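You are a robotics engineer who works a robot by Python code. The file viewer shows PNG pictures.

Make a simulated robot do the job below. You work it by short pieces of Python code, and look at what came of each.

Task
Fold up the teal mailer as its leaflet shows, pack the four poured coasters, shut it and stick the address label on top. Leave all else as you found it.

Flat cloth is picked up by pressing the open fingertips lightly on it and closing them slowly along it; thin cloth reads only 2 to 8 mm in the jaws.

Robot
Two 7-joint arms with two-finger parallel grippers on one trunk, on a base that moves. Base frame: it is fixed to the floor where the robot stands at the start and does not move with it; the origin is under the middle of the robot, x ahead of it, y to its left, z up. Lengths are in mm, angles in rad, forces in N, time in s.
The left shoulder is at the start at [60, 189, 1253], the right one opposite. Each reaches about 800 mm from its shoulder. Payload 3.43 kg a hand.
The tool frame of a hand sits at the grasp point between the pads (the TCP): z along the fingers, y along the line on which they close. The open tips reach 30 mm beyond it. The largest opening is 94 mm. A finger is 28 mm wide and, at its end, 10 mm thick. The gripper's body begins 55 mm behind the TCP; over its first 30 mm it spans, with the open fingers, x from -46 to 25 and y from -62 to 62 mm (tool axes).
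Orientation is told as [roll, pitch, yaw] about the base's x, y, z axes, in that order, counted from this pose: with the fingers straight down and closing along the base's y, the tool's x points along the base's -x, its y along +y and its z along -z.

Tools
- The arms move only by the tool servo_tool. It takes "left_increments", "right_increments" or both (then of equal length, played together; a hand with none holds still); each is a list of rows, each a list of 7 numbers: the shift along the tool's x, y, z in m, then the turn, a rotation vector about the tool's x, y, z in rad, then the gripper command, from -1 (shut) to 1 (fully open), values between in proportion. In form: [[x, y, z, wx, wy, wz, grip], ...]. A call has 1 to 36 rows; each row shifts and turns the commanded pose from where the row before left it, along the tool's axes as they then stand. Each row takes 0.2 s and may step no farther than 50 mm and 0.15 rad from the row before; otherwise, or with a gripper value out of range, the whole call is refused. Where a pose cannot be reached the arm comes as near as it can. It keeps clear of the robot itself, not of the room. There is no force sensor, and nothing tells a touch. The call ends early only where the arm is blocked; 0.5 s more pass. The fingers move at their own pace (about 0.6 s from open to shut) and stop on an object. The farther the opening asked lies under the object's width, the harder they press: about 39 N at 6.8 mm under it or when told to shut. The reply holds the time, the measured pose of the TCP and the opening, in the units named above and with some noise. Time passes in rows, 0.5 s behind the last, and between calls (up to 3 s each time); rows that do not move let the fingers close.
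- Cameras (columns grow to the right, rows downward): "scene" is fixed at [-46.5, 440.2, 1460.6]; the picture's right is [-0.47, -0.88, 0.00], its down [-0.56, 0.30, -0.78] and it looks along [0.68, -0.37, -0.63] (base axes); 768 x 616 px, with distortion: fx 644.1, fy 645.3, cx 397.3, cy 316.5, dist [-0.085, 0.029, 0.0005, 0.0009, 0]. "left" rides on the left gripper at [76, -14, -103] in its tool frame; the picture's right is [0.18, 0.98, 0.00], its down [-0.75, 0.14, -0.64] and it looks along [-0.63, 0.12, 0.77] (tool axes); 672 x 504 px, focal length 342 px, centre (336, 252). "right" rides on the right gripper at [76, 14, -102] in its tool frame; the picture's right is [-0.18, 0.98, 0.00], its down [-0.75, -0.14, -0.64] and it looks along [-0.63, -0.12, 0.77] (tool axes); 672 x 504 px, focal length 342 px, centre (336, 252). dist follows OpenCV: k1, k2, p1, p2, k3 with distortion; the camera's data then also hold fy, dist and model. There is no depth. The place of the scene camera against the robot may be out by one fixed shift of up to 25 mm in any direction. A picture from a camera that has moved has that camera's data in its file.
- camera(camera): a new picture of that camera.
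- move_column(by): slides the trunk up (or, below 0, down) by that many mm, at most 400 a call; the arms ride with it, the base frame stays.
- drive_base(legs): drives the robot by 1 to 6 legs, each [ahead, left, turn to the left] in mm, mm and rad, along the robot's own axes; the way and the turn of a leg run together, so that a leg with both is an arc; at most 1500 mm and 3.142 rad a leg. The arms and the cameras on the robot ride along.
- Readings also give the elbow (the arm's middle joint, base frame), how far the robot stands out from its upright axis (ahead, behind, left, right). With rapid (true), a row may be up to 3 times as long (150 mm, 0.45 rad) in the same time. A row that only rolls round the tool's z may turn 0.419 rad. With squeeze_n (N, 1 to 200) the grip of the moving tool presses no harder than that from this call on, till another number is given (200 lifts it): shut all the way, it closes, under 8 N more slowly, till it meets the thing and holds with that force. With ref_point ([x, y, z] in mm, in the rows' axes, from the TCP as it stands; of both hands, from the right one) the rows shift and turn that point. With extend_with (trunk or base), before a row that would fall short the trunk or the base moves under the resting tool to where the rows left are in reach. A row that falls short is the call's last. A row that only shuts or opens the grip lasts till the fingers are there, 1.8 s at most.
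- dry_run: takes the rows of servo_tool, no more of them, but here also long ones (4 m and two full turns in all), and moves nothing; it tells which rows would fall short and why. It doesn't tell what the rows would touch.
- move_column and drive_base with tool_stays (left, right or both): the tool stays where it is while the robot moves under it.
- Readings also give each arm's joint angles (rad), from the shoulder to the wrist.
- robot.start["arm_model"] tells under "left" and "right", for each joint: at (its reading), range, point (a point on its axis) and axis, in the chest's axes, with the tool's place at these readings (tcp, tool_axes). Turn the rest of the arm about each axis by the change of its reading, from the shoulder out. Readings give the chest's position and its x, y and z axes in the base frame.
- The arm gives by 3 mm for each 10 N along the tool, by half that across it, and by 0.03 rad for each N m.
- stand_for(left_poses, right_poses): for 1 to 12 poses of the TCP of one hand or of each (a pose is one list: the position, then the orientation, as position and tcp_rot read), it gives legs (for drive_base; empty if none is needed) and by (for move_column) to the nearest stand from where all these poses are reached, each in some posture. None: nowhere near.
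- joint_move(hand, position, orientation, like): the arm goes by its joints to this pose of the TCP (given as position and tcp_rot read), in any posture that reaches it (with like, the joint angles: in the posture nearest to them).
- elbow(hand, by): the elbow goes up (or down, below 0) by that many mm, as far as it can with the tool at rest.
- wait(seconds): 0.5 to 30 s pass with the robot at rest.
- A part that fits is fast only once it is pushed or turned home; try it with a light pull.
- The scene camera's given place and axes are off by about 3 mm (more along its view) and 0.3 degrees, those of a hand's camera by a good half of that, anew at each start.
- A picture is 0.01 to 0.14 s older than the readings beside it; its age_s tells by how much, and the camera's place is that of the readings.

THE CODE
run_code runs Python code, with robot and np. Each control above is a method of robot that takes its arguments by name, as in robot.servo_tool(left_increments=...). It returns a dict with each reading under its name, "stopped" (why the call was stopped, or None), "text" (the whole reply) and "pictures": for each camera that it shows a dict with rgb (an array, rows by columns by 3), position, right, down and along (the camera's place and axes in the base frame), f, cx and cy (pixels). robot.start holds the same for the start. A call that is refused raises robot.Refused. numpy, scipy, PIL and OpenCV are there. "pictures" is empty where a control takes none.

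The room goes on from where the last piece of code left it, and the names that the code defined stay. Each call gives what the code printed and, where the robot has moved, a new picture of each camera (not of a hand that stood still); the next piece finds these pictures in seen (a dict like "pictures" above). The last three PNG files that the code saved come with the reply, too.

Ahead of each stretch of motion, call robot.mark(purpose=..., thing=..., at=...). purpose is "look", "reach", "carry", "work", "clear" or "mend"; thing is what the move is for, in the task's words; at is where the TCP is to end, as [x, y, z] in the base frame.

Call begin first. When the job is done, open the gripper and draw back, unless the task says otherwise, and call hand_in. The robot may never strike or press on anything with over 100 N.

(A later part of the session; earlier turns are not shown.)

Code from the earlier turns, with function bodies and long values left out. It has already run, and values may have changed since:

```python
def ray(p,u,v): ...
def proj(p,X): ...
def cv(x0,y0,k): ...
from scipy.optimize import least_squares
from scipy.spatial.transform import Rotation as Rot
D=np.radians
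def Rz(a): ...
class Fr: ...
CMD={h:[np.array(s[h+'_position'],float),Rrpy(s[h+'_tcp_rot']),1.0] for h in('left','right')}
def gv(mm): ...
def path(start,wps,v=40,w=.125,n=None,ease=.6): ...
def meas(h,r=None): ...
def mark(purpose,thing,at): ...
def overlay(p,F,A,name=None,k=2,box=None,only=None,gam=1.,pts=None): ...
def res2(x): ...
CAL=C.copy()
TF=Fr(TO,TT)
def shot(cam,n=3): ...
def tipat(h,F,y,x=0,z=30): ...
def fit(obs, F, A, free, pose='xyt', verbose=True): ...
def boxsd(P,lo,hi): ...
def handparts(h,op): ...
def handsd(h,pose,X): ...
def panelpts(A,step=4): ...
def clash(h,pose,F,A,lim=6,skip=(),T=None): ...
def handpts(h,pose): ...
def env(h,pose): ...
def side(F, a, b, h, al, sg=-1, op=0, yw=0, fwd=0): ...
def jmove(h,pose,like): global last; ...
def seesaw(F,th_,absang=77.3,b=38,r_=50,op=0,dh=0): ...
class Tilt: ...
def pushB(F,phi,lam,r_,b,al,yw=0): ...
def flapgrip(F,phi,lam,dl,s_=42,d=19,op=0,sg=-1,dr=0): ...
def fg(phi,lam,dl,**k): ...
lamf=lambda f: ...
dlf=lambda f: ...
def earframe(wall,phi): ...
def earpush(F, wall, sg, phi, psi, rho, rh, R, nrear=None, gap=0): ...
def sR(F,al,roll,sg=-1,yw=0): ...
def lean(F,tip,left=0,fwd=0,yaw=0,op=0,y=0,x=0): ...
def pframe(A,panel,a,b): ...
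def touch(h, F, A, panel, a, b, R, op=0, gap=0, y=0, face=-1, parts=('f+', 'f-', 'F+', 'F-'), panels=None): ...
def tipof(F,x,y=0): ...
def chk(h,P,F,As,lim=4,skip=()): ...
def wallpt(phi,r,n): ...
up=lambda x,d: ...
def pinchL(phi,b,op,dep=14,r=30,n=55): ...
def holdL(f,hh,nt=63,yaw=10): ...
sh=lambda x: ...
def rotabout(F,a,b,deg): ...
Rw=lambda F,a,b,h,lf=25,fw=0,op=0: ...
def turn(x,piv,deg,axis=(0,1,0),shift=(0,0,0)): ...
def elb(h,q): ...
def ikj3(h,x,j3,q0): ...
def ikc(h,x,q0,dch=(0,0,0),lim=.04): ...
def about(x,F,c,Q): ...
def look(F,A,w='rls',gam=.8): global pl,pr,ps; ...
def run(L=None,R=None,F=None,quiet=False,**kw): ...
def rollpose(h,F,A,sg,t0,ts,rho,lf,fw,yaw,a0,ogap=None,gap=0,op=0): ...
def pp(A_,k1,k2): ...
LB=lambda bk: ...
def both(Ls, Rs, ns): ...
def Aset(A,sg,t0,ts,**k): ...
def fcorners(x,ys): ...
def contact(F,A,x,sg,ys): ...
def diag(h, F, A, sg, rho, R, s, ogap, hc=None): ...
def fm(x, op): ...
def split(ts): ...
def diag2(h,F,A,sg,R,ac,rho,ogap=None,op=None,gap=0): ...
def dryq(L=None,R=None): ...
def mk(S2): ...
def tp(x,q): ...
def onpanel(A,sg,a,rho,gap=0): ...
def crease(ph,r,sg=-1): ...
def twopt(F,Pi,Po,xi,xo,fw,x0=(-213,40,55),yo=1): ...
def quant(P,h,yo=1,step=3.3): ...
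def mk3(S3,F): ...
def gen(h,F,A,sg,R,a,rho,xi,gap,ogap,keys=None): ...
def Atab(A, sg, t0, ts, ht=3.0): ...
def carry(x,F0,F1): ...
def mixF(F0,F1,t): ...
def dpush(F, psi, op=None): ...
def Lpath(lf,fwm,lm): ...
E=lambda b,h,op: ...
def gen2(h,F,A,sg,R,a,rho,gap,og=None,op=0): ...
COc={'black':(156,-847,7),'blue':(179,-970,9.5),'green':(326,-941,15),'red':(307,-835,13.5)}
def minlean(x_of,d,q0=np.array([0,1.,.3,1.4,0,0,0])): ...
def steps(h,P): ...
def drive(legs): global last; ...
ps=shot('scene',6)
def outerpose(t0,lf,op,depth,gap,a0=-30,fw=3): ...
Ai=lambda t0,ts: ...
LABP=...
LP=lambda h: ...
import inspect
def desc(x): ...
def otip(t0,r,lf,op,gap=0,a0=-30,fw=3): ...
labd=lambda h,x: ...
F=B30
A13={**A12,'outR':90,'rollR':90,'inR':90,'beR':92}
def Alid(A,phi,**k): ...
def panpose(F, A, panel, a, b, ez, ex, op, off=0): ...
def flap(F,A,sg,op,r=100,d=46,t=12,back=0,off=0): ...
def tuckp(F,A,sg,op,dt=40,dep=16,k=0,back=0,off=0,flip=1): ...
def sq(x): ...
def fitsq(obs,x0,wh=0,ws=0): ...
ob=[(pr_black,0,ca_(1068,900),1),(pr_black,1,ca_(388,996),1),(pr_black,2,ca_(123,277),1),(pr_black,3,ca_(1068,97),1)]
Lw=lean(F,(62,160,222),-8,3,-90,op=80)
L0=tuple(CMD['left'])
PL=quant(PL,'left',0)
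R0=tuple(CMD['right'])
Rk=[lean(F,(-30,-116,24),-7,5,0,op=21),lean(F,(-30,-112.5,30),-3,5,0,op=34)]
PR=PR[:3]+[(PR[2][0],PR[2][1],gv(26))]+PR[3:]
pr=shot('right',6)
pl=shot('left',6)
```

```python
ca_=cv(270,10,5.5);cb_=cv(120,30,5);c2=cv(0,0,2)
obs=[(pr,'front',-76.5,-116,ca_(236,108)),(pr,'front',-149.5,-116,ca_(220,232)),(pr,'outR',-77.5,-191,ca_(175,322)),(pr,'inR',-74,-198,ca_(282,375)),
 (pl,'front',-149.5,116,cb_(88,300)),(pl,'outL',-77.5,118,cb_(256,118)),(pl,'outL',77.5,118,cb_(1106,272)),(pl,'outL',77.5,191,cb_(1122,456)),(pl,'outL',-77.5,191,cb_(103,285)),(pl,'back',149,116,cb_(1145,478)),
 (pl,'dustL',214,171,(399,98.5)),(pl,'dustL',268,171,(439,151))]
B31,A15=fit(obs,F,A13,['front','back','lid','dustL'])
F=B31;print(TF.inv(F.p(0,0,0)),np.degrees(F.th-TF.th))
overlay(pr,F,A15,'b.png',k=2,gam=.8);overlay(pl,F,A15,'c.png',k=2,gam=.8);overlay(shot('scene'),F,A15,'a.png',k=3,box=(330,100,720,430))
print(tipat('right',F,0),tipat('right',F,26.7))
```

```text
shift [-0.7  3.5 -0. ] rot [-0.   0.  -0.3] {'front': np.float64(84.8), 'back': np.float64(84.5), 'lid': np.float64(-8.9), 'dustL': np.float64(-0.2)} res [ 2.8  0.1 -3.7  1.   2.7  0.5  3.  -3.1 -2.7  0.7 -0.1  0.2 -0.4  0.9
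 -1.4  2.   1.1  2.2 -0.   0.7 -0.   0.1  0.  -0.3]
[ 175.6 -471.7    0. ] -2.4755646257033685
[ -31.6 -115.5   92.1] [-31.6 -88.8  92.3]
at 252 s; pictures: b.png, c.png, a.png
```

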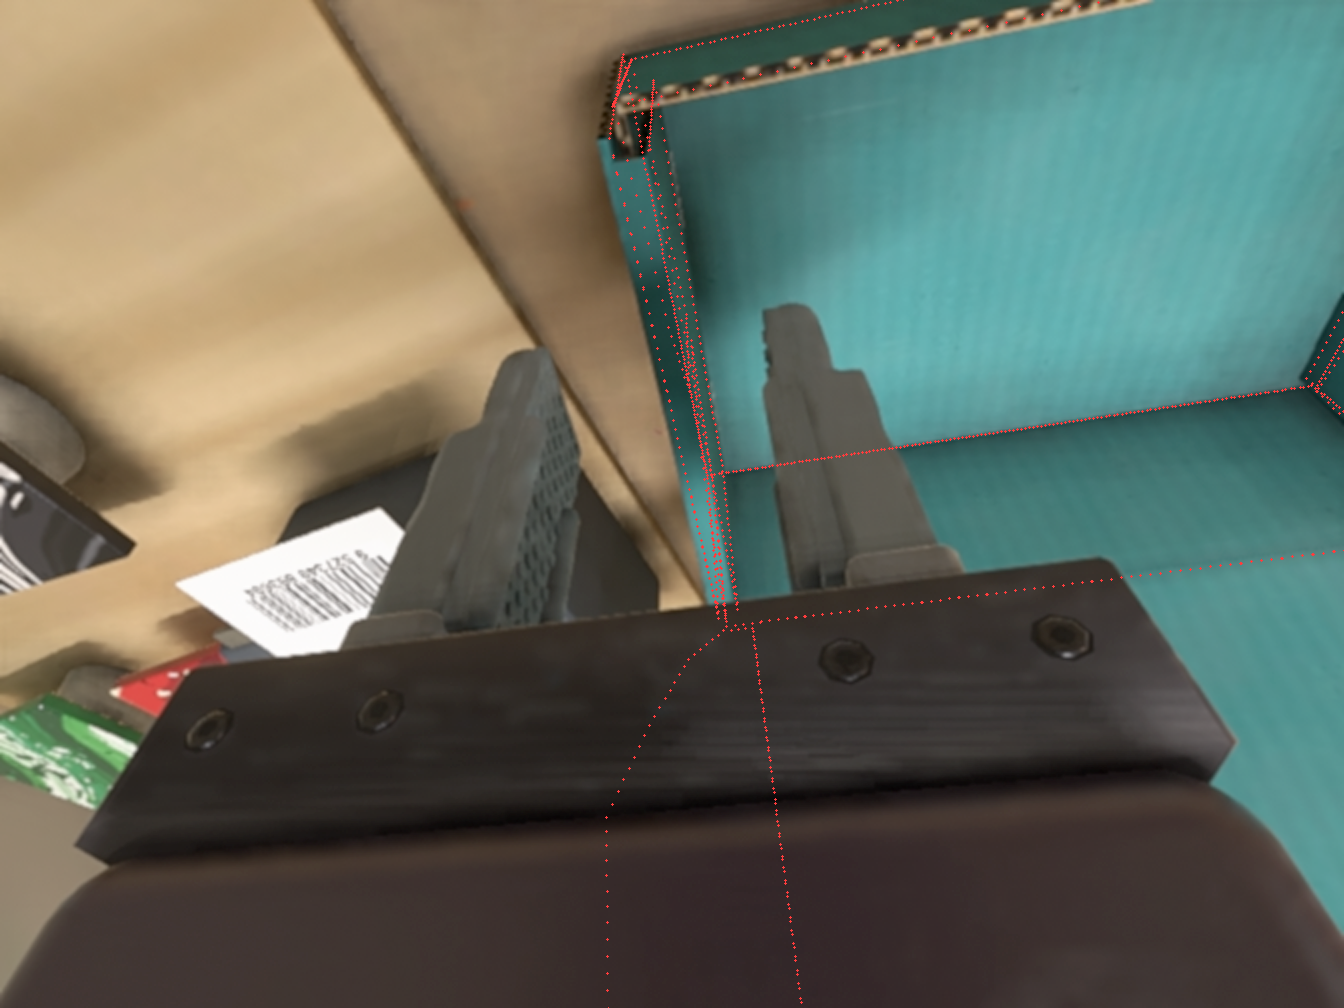

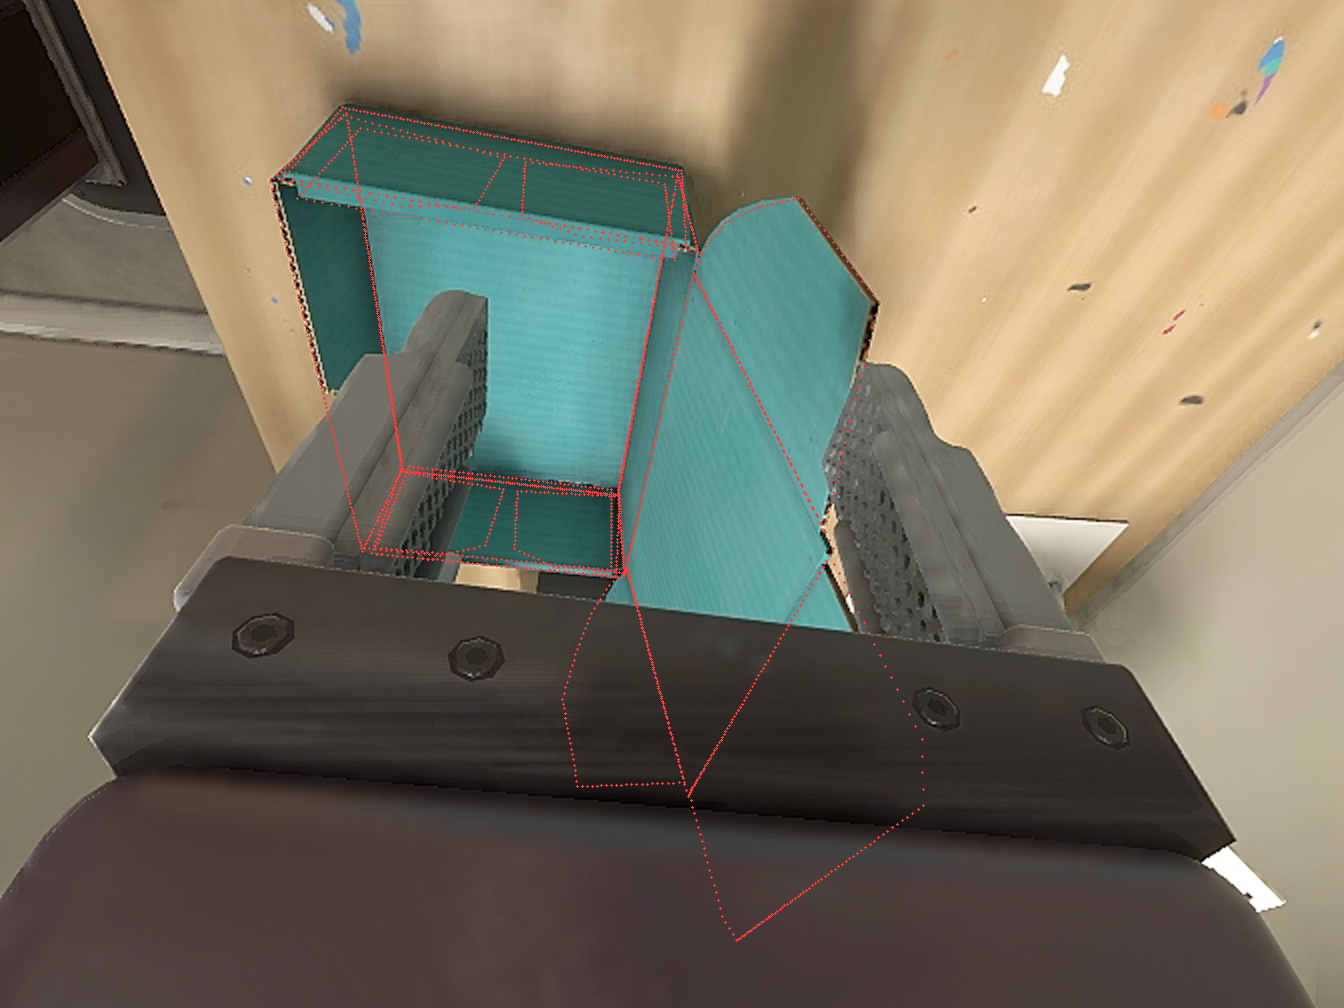

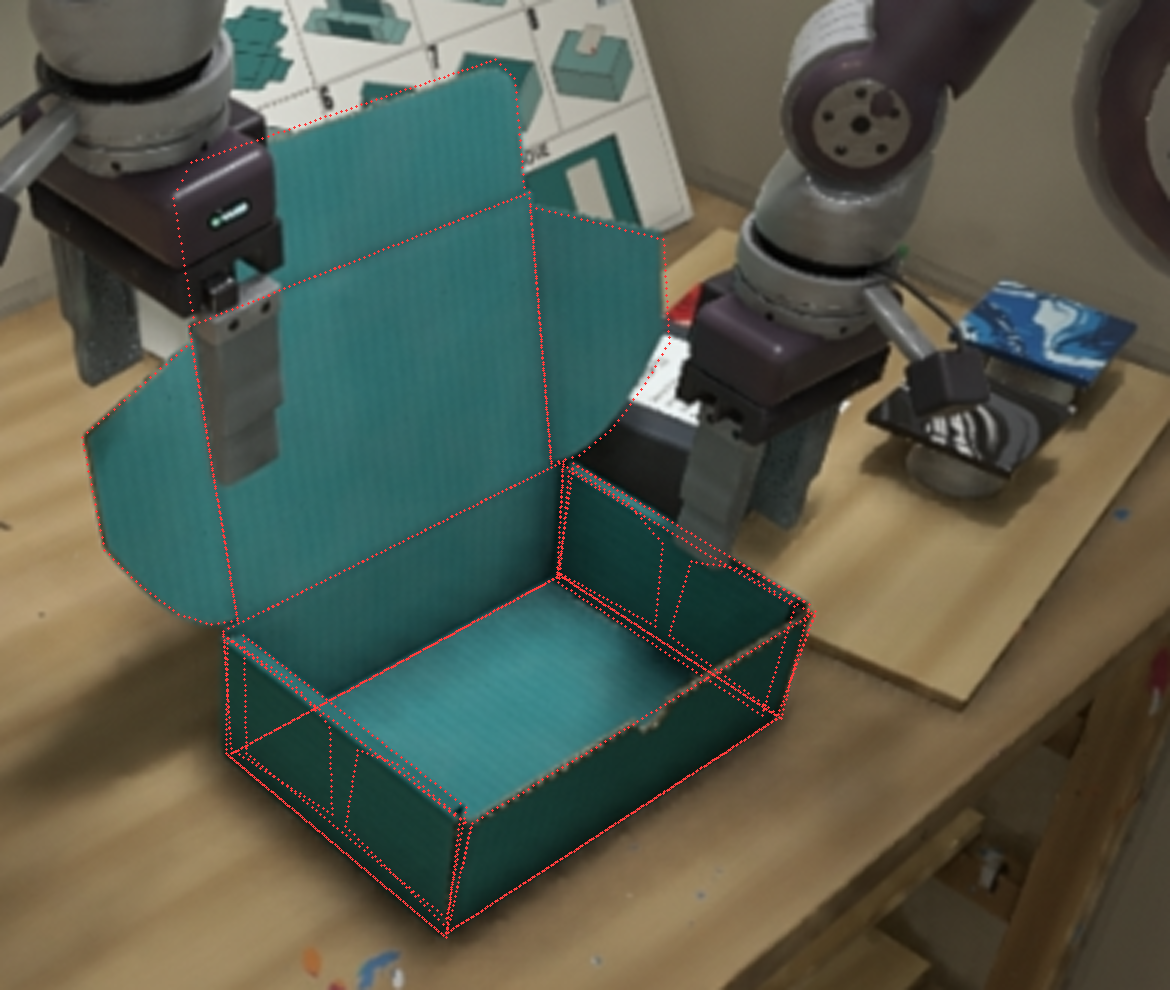

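```python
r_=robot.camera(camera='right');print(r_.keys());print(r_['text'][:600])
print(CAL)
ps_=[robot.camera(camera='right')['pictures']['right'] for i in range(6)]
print(np.array([p['position'] for p in ps_]));print(np.array([p['along'] for p in ps_])*1000)
```

```text
dict_keys(['stopped', 'text', 'taken', 'pictures'])
taken
[[  1.   -9.7 -17.3   0.    0.    0. ]
 [ -1.1   0.1   0.4  -0.    0.    0. ]
 [  1.8   1.8  -0.1  -0.   -0.   -0. ]]
[[ 419.3 -164.8 1017.6]
 [ 419.3 -164.8 1017.6]
 [ 419.3 -164.8 1017.6]
 [ 419.3 -164.8 1017.6]
 [ 419.3 -164.8 1017.6]
 [ 419.3 -164.8 1017.6]]
[[ 693.6   10.6 -720.3]
 [ 693.6   10.6 -720.3]
 [ 693.6   10.6 -720.3]
 [ 693.6   10.6 -720.3]
 [ 693.6   10.6 -720.3]
 [ 693.6   10.6 -720.3]]
at 252 s; pictures: none, as the robot has not moved
```

```python
def debias(h,dp,dr):
    CMD[h][0]=CMD[h][0]+F.R@np.array(dp,float);CMD[h][1]=Rot.from_rotvec(F.R@np.array(dr,float)/1000).as_matrix()@CMD[h][1]
CMD['right']=list(CMD['right']);debias('right',(-1,-.2,3.3),(8.5,0,-6))
opc=(CMD['right'][2]+1)*47
T=lambda h,a=-8:lean(F,(a,-138.5,h),0,0,0,op=opc)
P1=path(tuple(CMD['right']),[T(85,-11),T(77)],n=4)+[T(72),T(67.5),T(67.5),T(67.5)]
def cop(c,h,op=94,fwd=0,du=0,dw=0):
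    u,w,t=c;return lean(TF,(u+du*np.cos(D(t))-dw*np.sin(D(t)),w+du*np.sin(D(t))+dw*np.cos(D(t)),h),0,0,t,op=op) if fwd==0 else None
COc['black']=(154.8,-846.2,6.2)
P2=path(P1[-1],[T(88,-10),lean(TF,(150,-660,104),0,0,0,op=66),lean(TF,(149,-790,100),0,0,4,op=94),cop(COc['black'],76),cop(COc['black'],58)],v=36)
P2=quant(P2,'right',0)
chk('right',P1+P2,F,A15,lim=6);print([labd('right',x) for x in P1+P2]);print(steps('right',P1+P2),dryq(R=P1+P2))
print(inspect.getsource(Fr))
```

```text
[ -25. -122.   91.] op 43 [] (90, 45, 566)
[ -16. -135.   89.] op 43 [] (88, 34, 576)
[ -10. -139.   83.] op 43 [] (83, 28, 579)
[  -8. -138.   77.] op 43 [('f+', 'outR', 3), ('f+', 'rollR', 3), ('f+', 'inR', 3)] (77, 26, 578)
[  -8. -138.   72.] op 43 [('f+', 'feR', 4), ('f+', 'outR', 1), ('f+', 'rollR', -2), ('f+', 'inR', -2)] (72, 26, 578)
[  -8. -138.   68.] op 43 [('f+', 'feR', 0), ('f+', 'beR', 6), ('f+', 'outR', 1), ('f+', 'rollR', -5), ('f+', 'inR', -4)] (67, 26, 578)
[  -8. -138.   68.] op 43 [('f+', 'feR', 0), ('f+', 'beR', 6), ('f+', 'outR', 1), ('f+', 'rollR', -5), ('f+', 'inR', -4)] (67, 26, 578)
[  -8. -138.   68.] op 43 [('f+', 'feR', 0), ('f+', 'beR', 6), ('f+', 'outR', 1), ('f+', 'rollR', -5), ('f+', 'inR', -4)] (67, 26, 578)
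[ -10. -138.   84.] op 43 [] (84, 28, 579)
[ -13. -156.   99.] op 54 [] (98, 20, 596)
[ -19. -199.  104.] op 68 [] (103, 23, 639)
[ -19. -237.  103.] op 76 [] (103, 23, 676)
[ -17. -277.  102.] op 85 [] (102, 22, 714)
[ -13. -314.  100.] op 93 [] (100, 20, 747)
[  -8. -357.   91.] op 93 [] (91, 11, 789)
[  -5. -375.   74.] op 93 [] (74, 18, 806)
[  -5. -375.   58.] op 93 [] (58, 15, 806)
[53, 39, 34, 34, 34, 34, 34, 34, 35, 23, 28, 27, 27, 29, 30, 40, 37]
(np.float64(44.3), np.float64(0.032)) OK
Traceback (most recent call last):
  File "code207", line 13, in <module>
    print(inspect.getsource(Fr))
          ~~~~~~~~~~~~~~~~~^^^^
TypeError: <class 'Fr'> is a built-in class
at 252 s; pictures: scene
```

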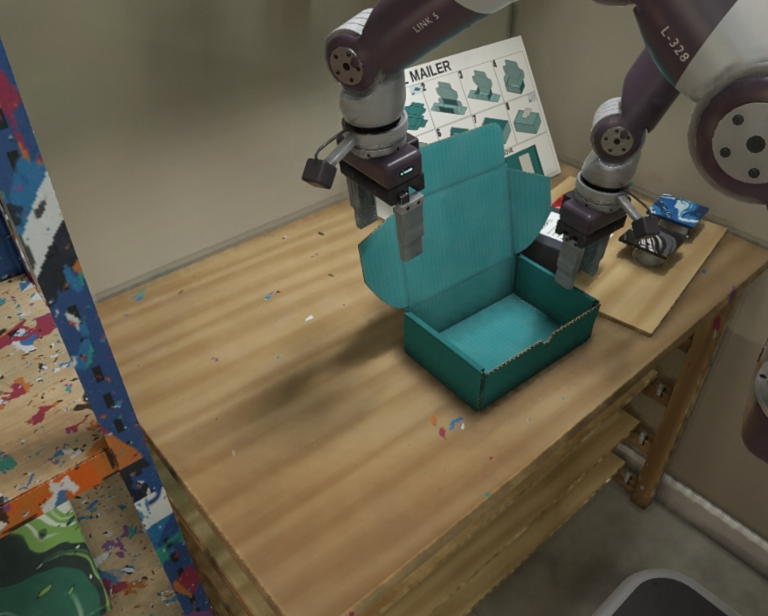

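```python
mark('work','top of the right side wall',P1[-1][0])
run(R=P1[:-1],F=F)
pr=shot('right',3);overlay(pr,F,None,'a.png',k=4,box=(280,0,560,300),gam=.7);overlay(shot('scene'),F,None,'c.png',k=6,box=(460,230,640,380),gam=.7)
```

```text
left at [ 59.4 164.1 250.7] err [-1.   3.2 -1. ] rot err mrad [ -5.4  10.3 -12.3] open 77.3 q [0.2, 0.9, -0.26, 1.54, 0.19, 0.96, -1.93]
right at [  -7.9 -137.4  104.9] err [0.1 1.1 7.4] rot err mrad [ 9.  -3.  -0.2] open 43.5 q [-0.35, 1.04, -0.22, 1.85, -0.0, 0.46, 0.39]
at 254 s; pictures: scene, right, a.png, c.png
```

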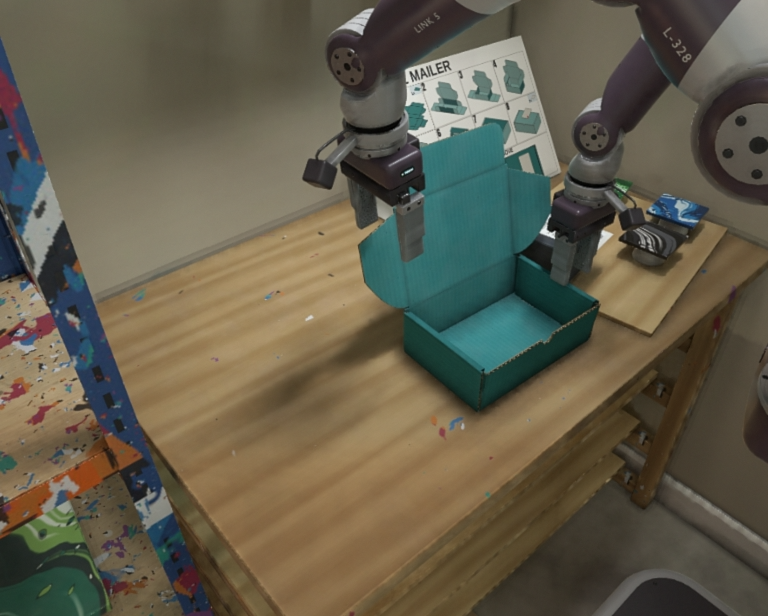

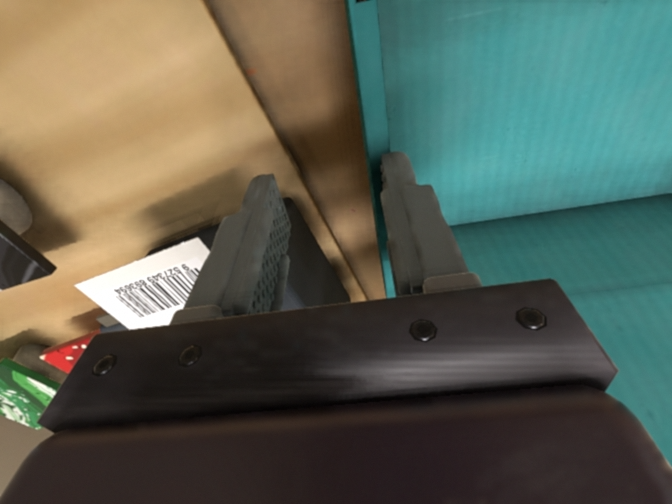

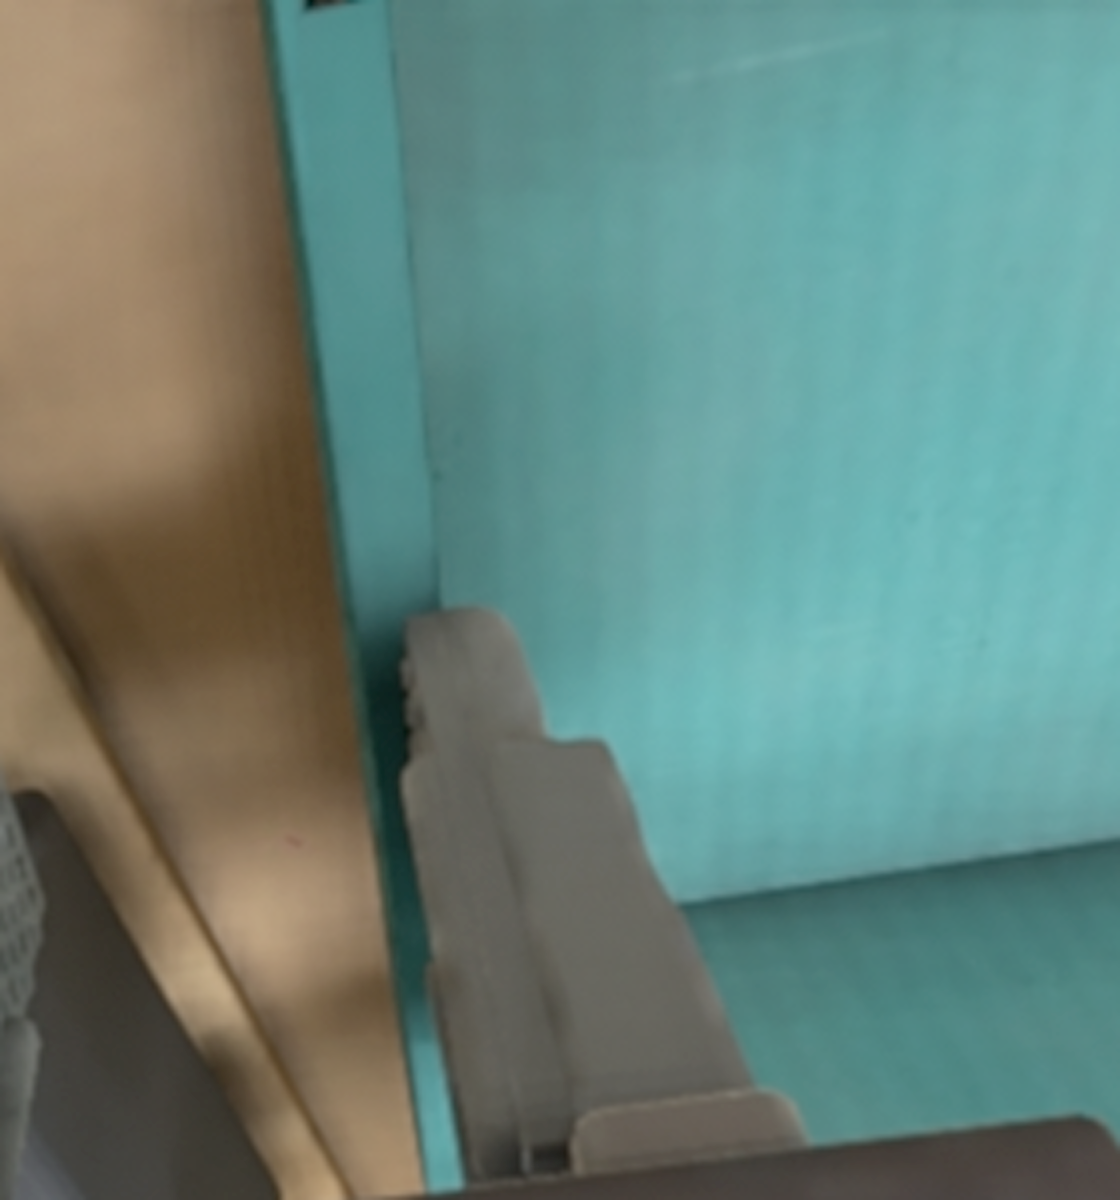

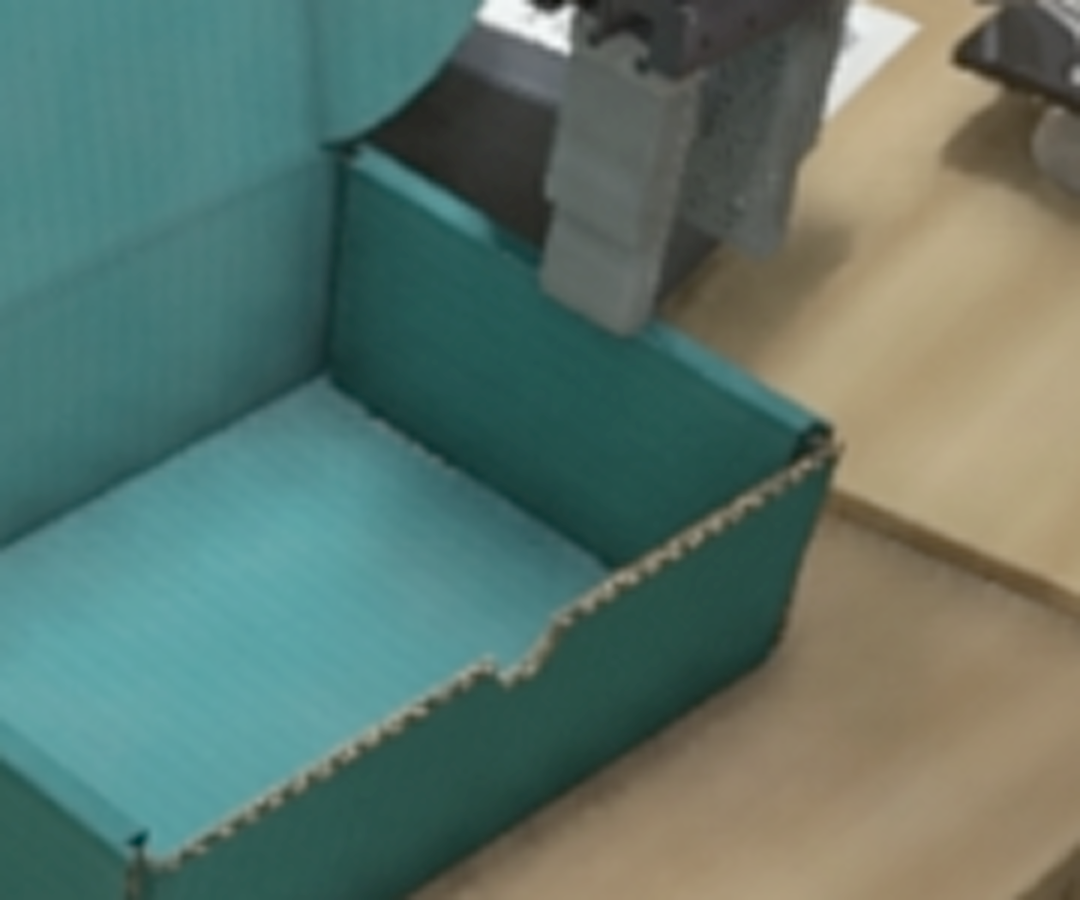

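```python
P2=[(p,R,1.0 if g>gv(90) else g) for p,R,g in P2]
mark('reach','black coaster',P2[-1][0])
run(R=P2,F=TF)
pr=shot('right',4);pr_b2=pr
X=TF.p(sq([154.8,-846.2,48.6,6.2,91.6]))
overlay(pr,F,None,'a.png',k=4,box=(170,20,500,290),gam=.7,pts=list(X))
```

```text
left at [ 243.5 -311.1  249.8] err [ 0.6  2.5 -1.9] rot err mrad [ -2.9  11.4 -13.4] open 77.3 q [0.21, 0.9, -0.26, 1.55, 0.19, 0.96, -1.94]
right at [ 158.  -843.7   84.4] err [ 3.2  2.5 -3.6] rot err mrad [-6.3  2.3 -3.6] open 93.4 q [0.21, 1.0, -0.12, 1.9, -0.04, 0.36, -0.28]
at 257 s; pictures: scene, right, a.png
```

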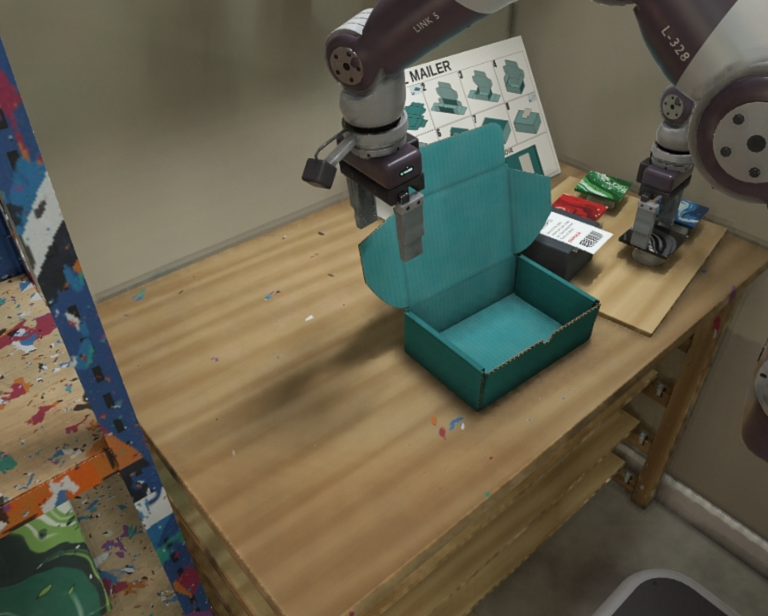

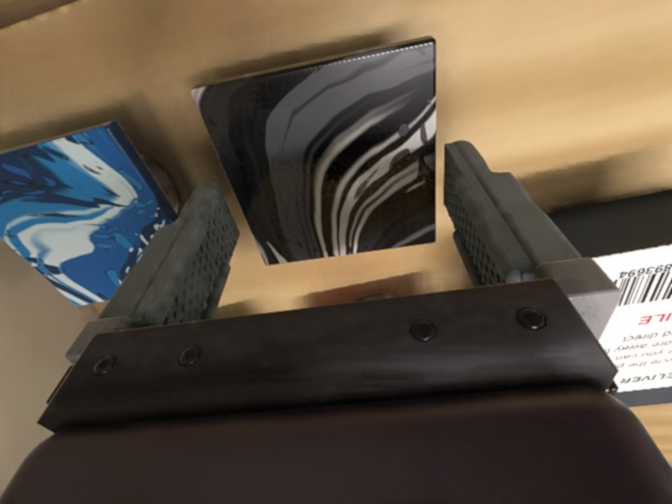

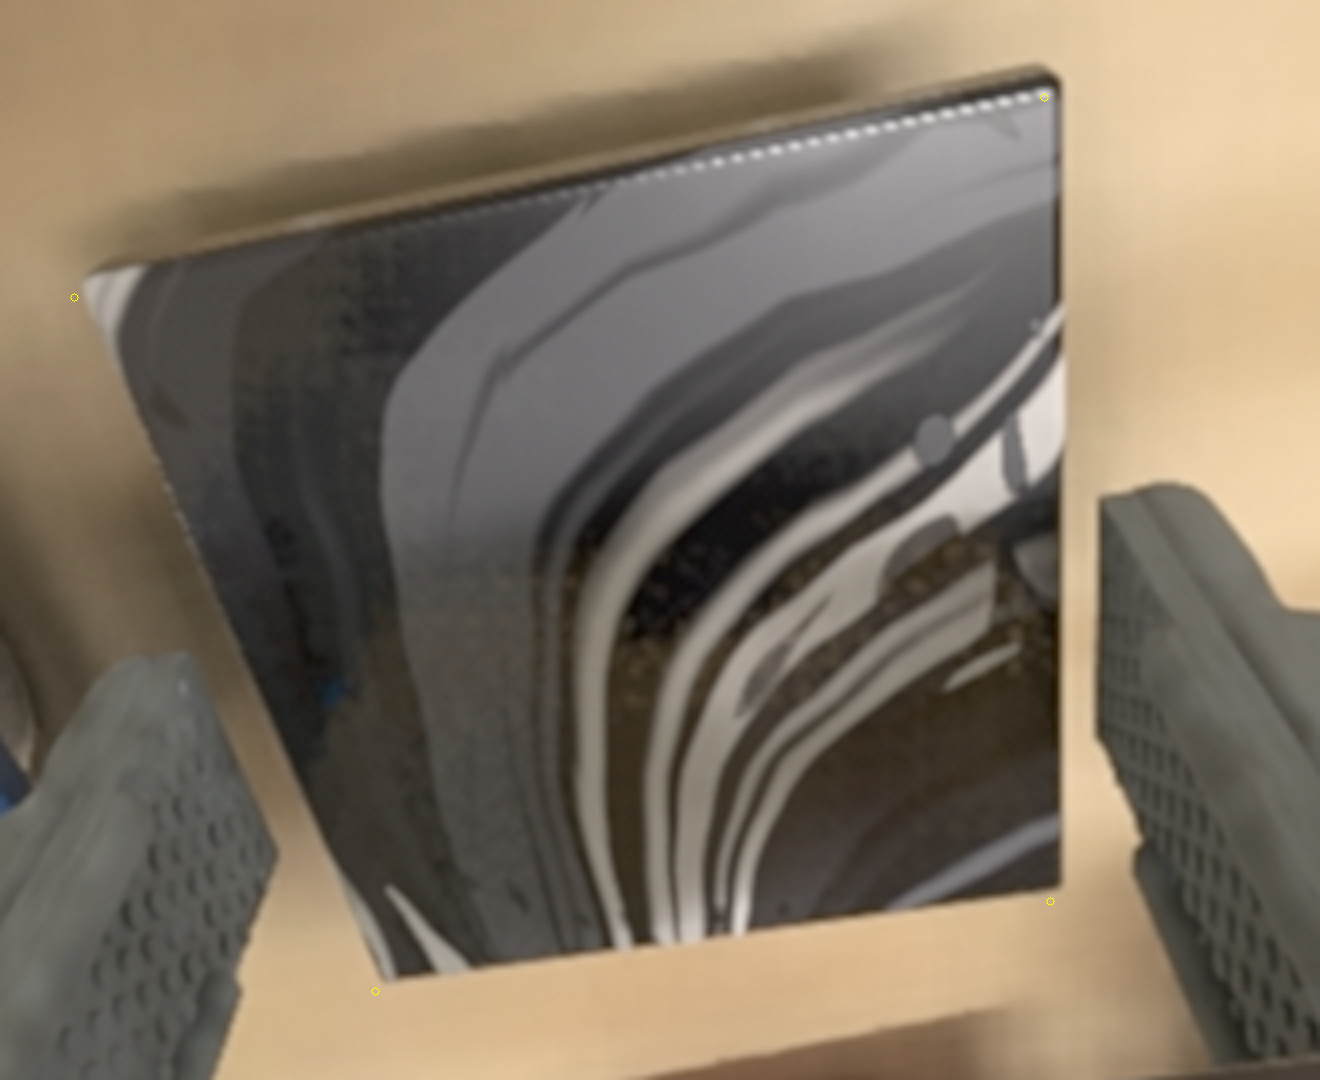

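```python
c_=cv(170,20,4)
pT,RT=meas('right')
print('cam in tool',RT.T@(np.array(pr['position'])-pT))
# camera model fixed in the tool frame
CAMT={k:(RT.T@(np.array(pr[k])-(pT if k=='position' else 0))) for k in('position','right','down','along')}
def toolcam(p): return {**p,**CAMT}
tc=toolcam(pr)
def onzT(p,uv,z):
    d=ray(p,uv);d=d[1] if isinstance(d,tuple) else d;d=np.array(d).reshape(-1)[-3:];o=np.array(p['position']);return o+d*(z-o[2])/d[2]
for uv in((1100,497),(1097,740),(190,655),(277,857)): print('pad',[onzT(tc,c_(*uv),z).round(1).tolist() for z in(28,30)])
ob2=[(pr,0,c_(1060,886),1),(pr,1,c_(387,981),1),(pr,2,c_(83,281),1),(pr,3,c_(1060,83),1)]
for s_ in(90,91,92):
    x=fitsq(ob2,[155,-846,48,6,s_],ws=100);Xt=(TF.p(sq(x))-pT)@RT;print(Xt.round(1).tolist(),Xt.mean(0))
fitsq(ob+ob2,[155,-846,48,6,90])
```

```text
cam in tool [  75.8   15.3 -103.3]
Traceback (most recent call last):
  File "code210", line 10, in <module>
    for uv in((1100,497),(1097,740),(190,655),(277,857)): print('pad',[onzT(tc,c_(*uv),z).round(1).tolist() for z in(28,30)])
                                                                       ~~~~^^^^^^^^^^^^^^
  File "code210", line 9, in onzT
    d=ray(p,uv);d=d[1] if isinstance(d,tuple) else d;d=np.array(d).reshape(-1)[-3:];o=np.array(p['position']);return o+d*(z-o[2])/d[2]
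TypeError: ray() missing 1 required positional argument: 'v'
at 257 s; pictures: none, as the robot has not moved
```

```python
def onzT(p,uv,z):
    d=ray(p,*uv);d=d[1] if isinstance(d,tuple) else d;d=np.array(d).reshape(-1)[-3:];o=np.array(p['position']);return o+d*(z-o[2])/d[2]
for uv in((1100,497),(1097,740),(190,655),(277,857)): print('pad',[onzT(tc,c_(*uv),z).round(1).tolist() for z in(28,30)])
ob2=[(pr,0,c_(1060,886),1),(pr,1,c_(387,981),1),(pr,2,c_(83,281),1),(pr,3,c_(1060,83),1)]
for s_ in(90,91,92):
    x=fitsq(ob2,[155,-846,48,6,s_],ws=100);Xt=(TF.p(sq(x))-pT)@RT;print(Xt.round(1).tolist(),Xt.mean(0))
fitsq(ob+ob2,[155,-846,48,6,90])
```

```text
pad [[15.1, 47.4, 28.0], [14.2, 47.9, 30.0]]
pad [[-13.5, 47.7, 28.0], [-14.8, 48.1, 30.0]]
pad [[14.5, -48.3, 28.0], [13.6, -49.3, 30.0]]
pad [[-12.9, -48.8, 28.0], [-14.2, -49.8, 30.0]]
[152.49, -844.73, 50.22, 6.25, 90.0] res [ 0.   0.9 -0.7 -0.1  0.9  0.3 -0.4 -0.8  0.  -0. ]
[[-39.3, 44.9, 33.8], [-39.7, -45.1, 34.3], [50.3, -45.5, 34.6], [50.7, 44.5, 34.1]] [ 5.5 -0.3 34.2]
[153.29, -844.83, 48.69, 6.25, 91.0] res [ 0.   0.9 -0.7 -0.1  0.9  0.3 -0.4 -0.8  0.   0. ]
[[-40.6, 45.3, 35.3], [-41.0, -45.7, 35.9], [50.0, -46.1, 36.1], [50.4, 44.9, 35.6]] [ 4.7 -0.4 35.7]
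[154.08, -844.93, 47.16, 6.25, 92.0] res [ 0.   0.9 -0.7 -0.1  0.9  0.3 -0.4 -0.8 -0.  -0. ]
[[-41.9, 45.6, 36.8], [-42.3, -46.4, 37.4], [49.7, -46.8, 37.7], [50.1, 45.2, 37.1]] [ 3.9 -0.6 37.3]
[163.2, -846.35, 29.74, 6.21, 102.82] res [ 1.2  0.7 -0.1  0.7  0.4 -1.   1.1 -2.3 -1.   0.8 -0.9 -0.3  1.3  1.
 -1.8  0.7 -0.   0. ]
at 257 s; pictures: none, as the robot has not moved
```

```python
def toolmove(h,d,dyaw=0,op=None):
    p,R,g=CMD[h];return (p+R@np.array(d,float),R@Rz(D(dyaw)),g if op is None else gv(op))
G=toolmove('right',(4.8,.3,12.6))
P=path(tuple(CMD['right']),[G],n=3,ease=.3)+[(G[0],G[1],gv(80))]
mark('reach','black coaster',G[0])
run(R=P,F=TF,squeeze_n=20)
pr=shot('right',3);overlay(pr,F,None,'a.png',k=4,box=(160,20,500,290),gam=.7)
```

```text
left at [ 243.6 -311.3  249.8] err [ 0.7  2.2 -1.9] rot err mrad [ -2.9  11.4 -13.4] open 77.3 q [0.21, 0.9, -0.26, 1.55, 0.2, 0.96, -1.94]
right at [ 150.4 -845.9   75.5] err [0.4 0.5 0.1] rot err mrad [-1.4  3.9 -2.6] open 89.1 q [0.22, 1.01, -0.1, 1.91, -0.04, 0.33, -0.29]
at 258 s; pictures: scene, right, a.png
```

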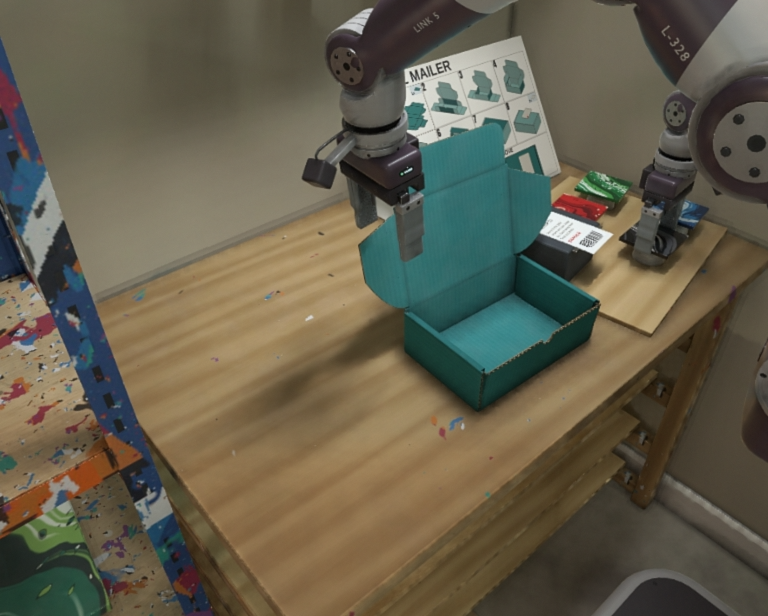

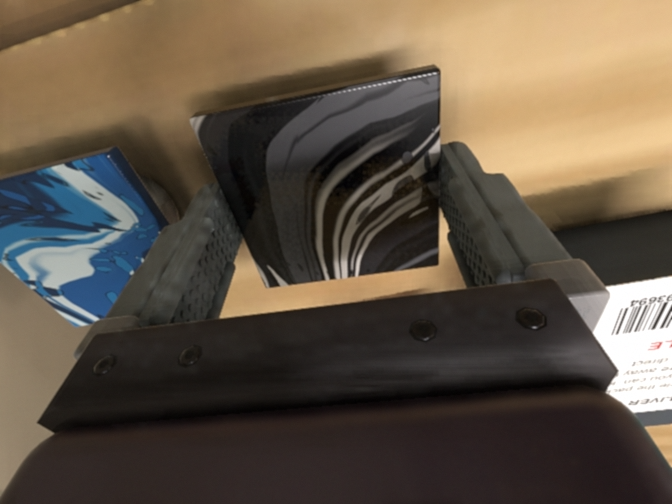

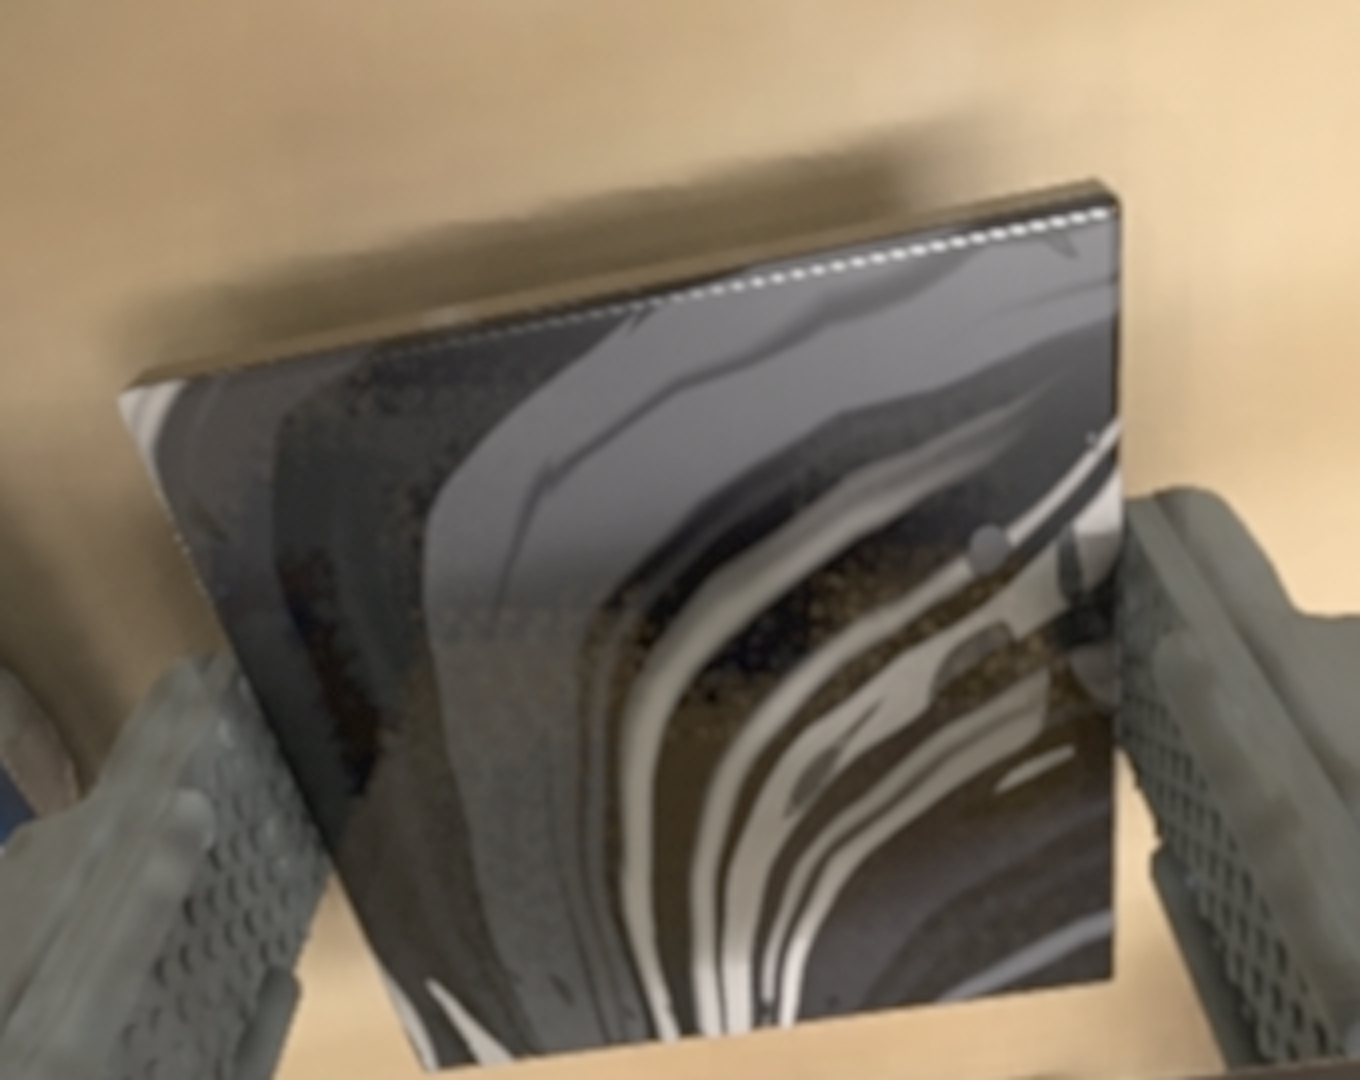

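```python
def sqT(x):
    # square in the tool frame: x,y,z,yaw,size,tilt about x, tilt about y
    Q=Rot.from_rotvec(D(np.array([x[5],x[6],x[3]]))).as_matrix()
    return np.array([[-1,1,0],[-1,-1,0],[1,-1,0],[1,1,0]])*x[4]/2@Q.T+x[:3]
def fitT(uvs,s=91.,wt=3.,h='right',z0=30):
    tc=toolcam(pr)
    def f(x):
        X=sqT(x);o=[]
        for i,uv in enumerate(uvs):
            if uv is not None: o+=list(proj(tc,X[i])[0]-uv)
        return np.r_[o,(x[4]-s)*100,x[5]*wt,x[6]*wt]
    r_=least_squares(f,np.array([0,0,z0,0,s,0,0.]));print('x y z yaw size tx ty',r_.x.round(2).tolist(),'res',r_.fun[:-3].round(1));return r_.x
c_=cv(160,20,4)
uv=[c_(1113,978),c_(428,1072),c_(117,396),c_(1120,203)]
for s_ in(90,91,92): fitT(uv,s_)
tc=toolcam(pr)
for u_ in((1122,503),(1117,740),(232,655),(330,862)): print('pad',[onzT(tc,c_(*u_),z).round(1).tolist() for z in(26,28,30)])
print('bottom corner',[onzT(tc,c_(1098,181),z).round(1).tolist() for z in(29,31,33)])
```

```text
x y z yaw size tx ty [-1.75, -0.68, 24.21, -0.21, 90.0, 0.06, 0.16] res [-0.1  0.8 -0.6 -0.2  0.7  0.4 -0.2 -0.8]
x y z yaw size tx ty [-2.61, -0.86, 25.63, -0.21, 91.0, 0.06, 0.16] res [-0.1  0.8 -0.6 -0.2  0.7  0.4 -0.2 -0.8]
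x y z yaw size tx ty [-3.47, -1.03, 27.04, -0.21, 92.0, 0.06, 0.16] res [-0.1  0.8 -0.6 -0.2  0.7  0.4 -0.2 -0.8]
pad [[15.7, 45.2, 26.0], [14.8, 45.6, 28.0], [13.9, 46.1, 30.0]]
pad [[-11.7, 45.0, 26.0], [-13.1, 45.5, 28.0], [-14.4, 45.9, 30.0]]
pad [[15.4, -47.1, 26.0], [14.5, -48.1, 28.0], [13.6, -49.1, 30.0]]
pad [[-12.5, -46.6, 26.0], [-13.9, -47.5, 28.0], [-15.3, -48.5, 30.0]]
bottom corner [[44.0, 43.4, 29.0], [43.5, 43.9, 31.0], [43.0, 44.3, 33.0]]
at 258 s; pictures: none, as the robot has not moved
```

```python
def carrypath(hz,xc,yc=0,fw=0,yaw=0,via=()):
    p,R,g=CMD['right'];op=(g+1)*47;t=TF.inv(p+R@[0,0,30])
    Pl=lambda h:lean(F,(xc,-20-yc,h),0,fw,yaw,op=op)
    W=[(p+[0,0,20],R,g)]+list(via)+[lean(F,(-16,-205,112),0,fw,2,op=op),lean(F,(-10,-60,108),0,fw,yaw,op=op),Pl(72),Pl(hz+14)]
    P=path(tuple(CMD['right']),W,v=38)
    return P+[Pl(hz+4),Pl(hz)]
op=80
P=carrypath(4,-2.6,via=[lean(TF,(146,-815,100),0,0,5,op=op)])
def coasterpts(x,c=(0,0,29)):
    g=np.linspace(-46,46,9);Q=np.array([[i,j,k] for i in g for j in g for k in(-3.5,3.5)])+c;return x[0]+Q@x[1].T
from scipy.spatial import cKDTree
def cclear(x,F,A,c=(0,0,29)):
    X=coasterpts(x,c);PP=panelpts(A);o={k:int(cKDTree(F.p(v)).query(X)[0].min()) for k,v in PP.items() if k!='floor'};o['label']=int(cKDTree(np.array(LABP)).query(X)[0].min())
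    k=min(o,key=o.get);return k,o[k]
for x in P: print(tipof(F,x),clash('right',(x[0],x[1],1.),F,A15,lim=10),cclear(x,F,A15),env('right',x))
print(steps('right',P),dryq(R=P))
```

```text
[  -9. -375.   61.] [] ('label', 44) (60, 22, 811)
[ -12. -364.   88.] [] ('label', 31) (87, 15, 800)
[ -16. -332.  102.] [] ('label', 21) (102, 22, 769)
[ -17. -297.  107.] [] ('label', 26) (107, 27, 735)
[ -17. -258.  110.] [] ('label', 29) (110, 30, 697)
[ -16. -219.  112.] [] ('label', 30) (111, 31, 658)
[ -16. -181.  112.] [] ('dustR', 28) (111, 31, 621)
[ -16. -142.  111.] [] ('dustR', 26) (111, 32, 582)
[ -15. -104.  110.] [] ('dustR', 25) (110, 44, 544)
[-11. -69. 109.] [] ('dustR', 30) (108, 57, 510)
[ -5. -35.  95.] [] ('rollR', 35) (95, 79, 475)
[ -3. -20.  64.] [] ('front', 32) (64, 87, 460)
[ -3. -20.  35.] [] ('front', 30) (34, 86, 460)
[ -3. -20.  18.] [] ('front', 28) (18, 85, 460)
[ -3. -20.   8.] [('f+', 'floor', 7), ('f-', 'floor', 7)] ('front', 27) (8, 83, 460)
[ -3. -20.   4.] [('f+', 'floor', 3), ('f-', 'floor', 3)] ('front', 27) (4, 82, 460)
(np.float64(39.4), np.float64(0.025)) OK
at 258 s; pictures: scene
```

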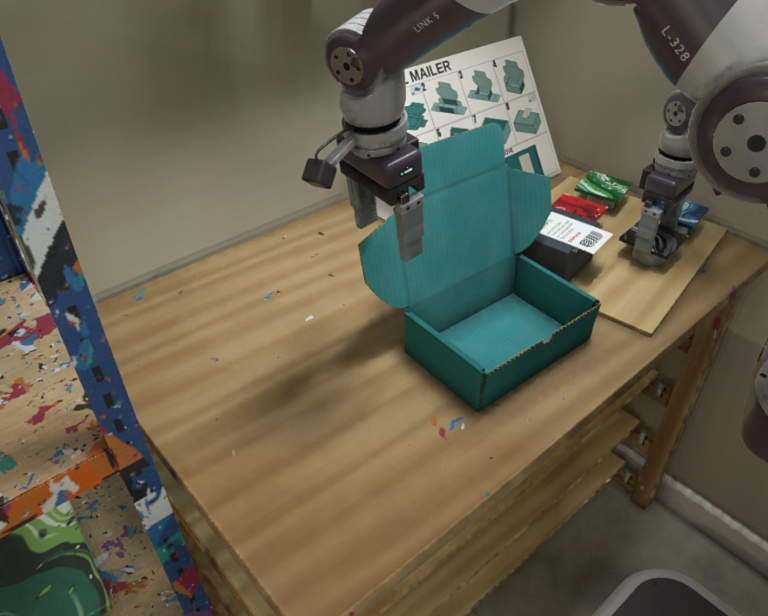

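```python
P=[up(tuple(CMD['right']),4)]+P
mark('carry','black coaster',P[-1][0])
run(R=P,F=F)
pr=shot('right',3);overlay(pr,F,A15,'a.png',k=2,gam=.7);overlay(shot('scene'),F,None,'c.png',k=4,box=(400,170,720,420),gam=.7)
```

```text
left at [ 60.8 163.2 249.9] err [ 0.4  2.3 -1.8] rot err mrad [ -3.4  11.3 -13.4] open 77.3 q [0.2, 0.9, -0.26, 1.55, 0.19, 0.96, -1.93]
right at [ -1.1 -19.6  33.8] err [ 1.5  0.4 -0.2] rot err mrad [ 0.   5.  -2.2] open 89.1 q [-0.57, 1.29, -0.11, 1.37, -0.01, 0.6, 0.62]
at 262 s; pictures: scene, right, a.png, c.png
```

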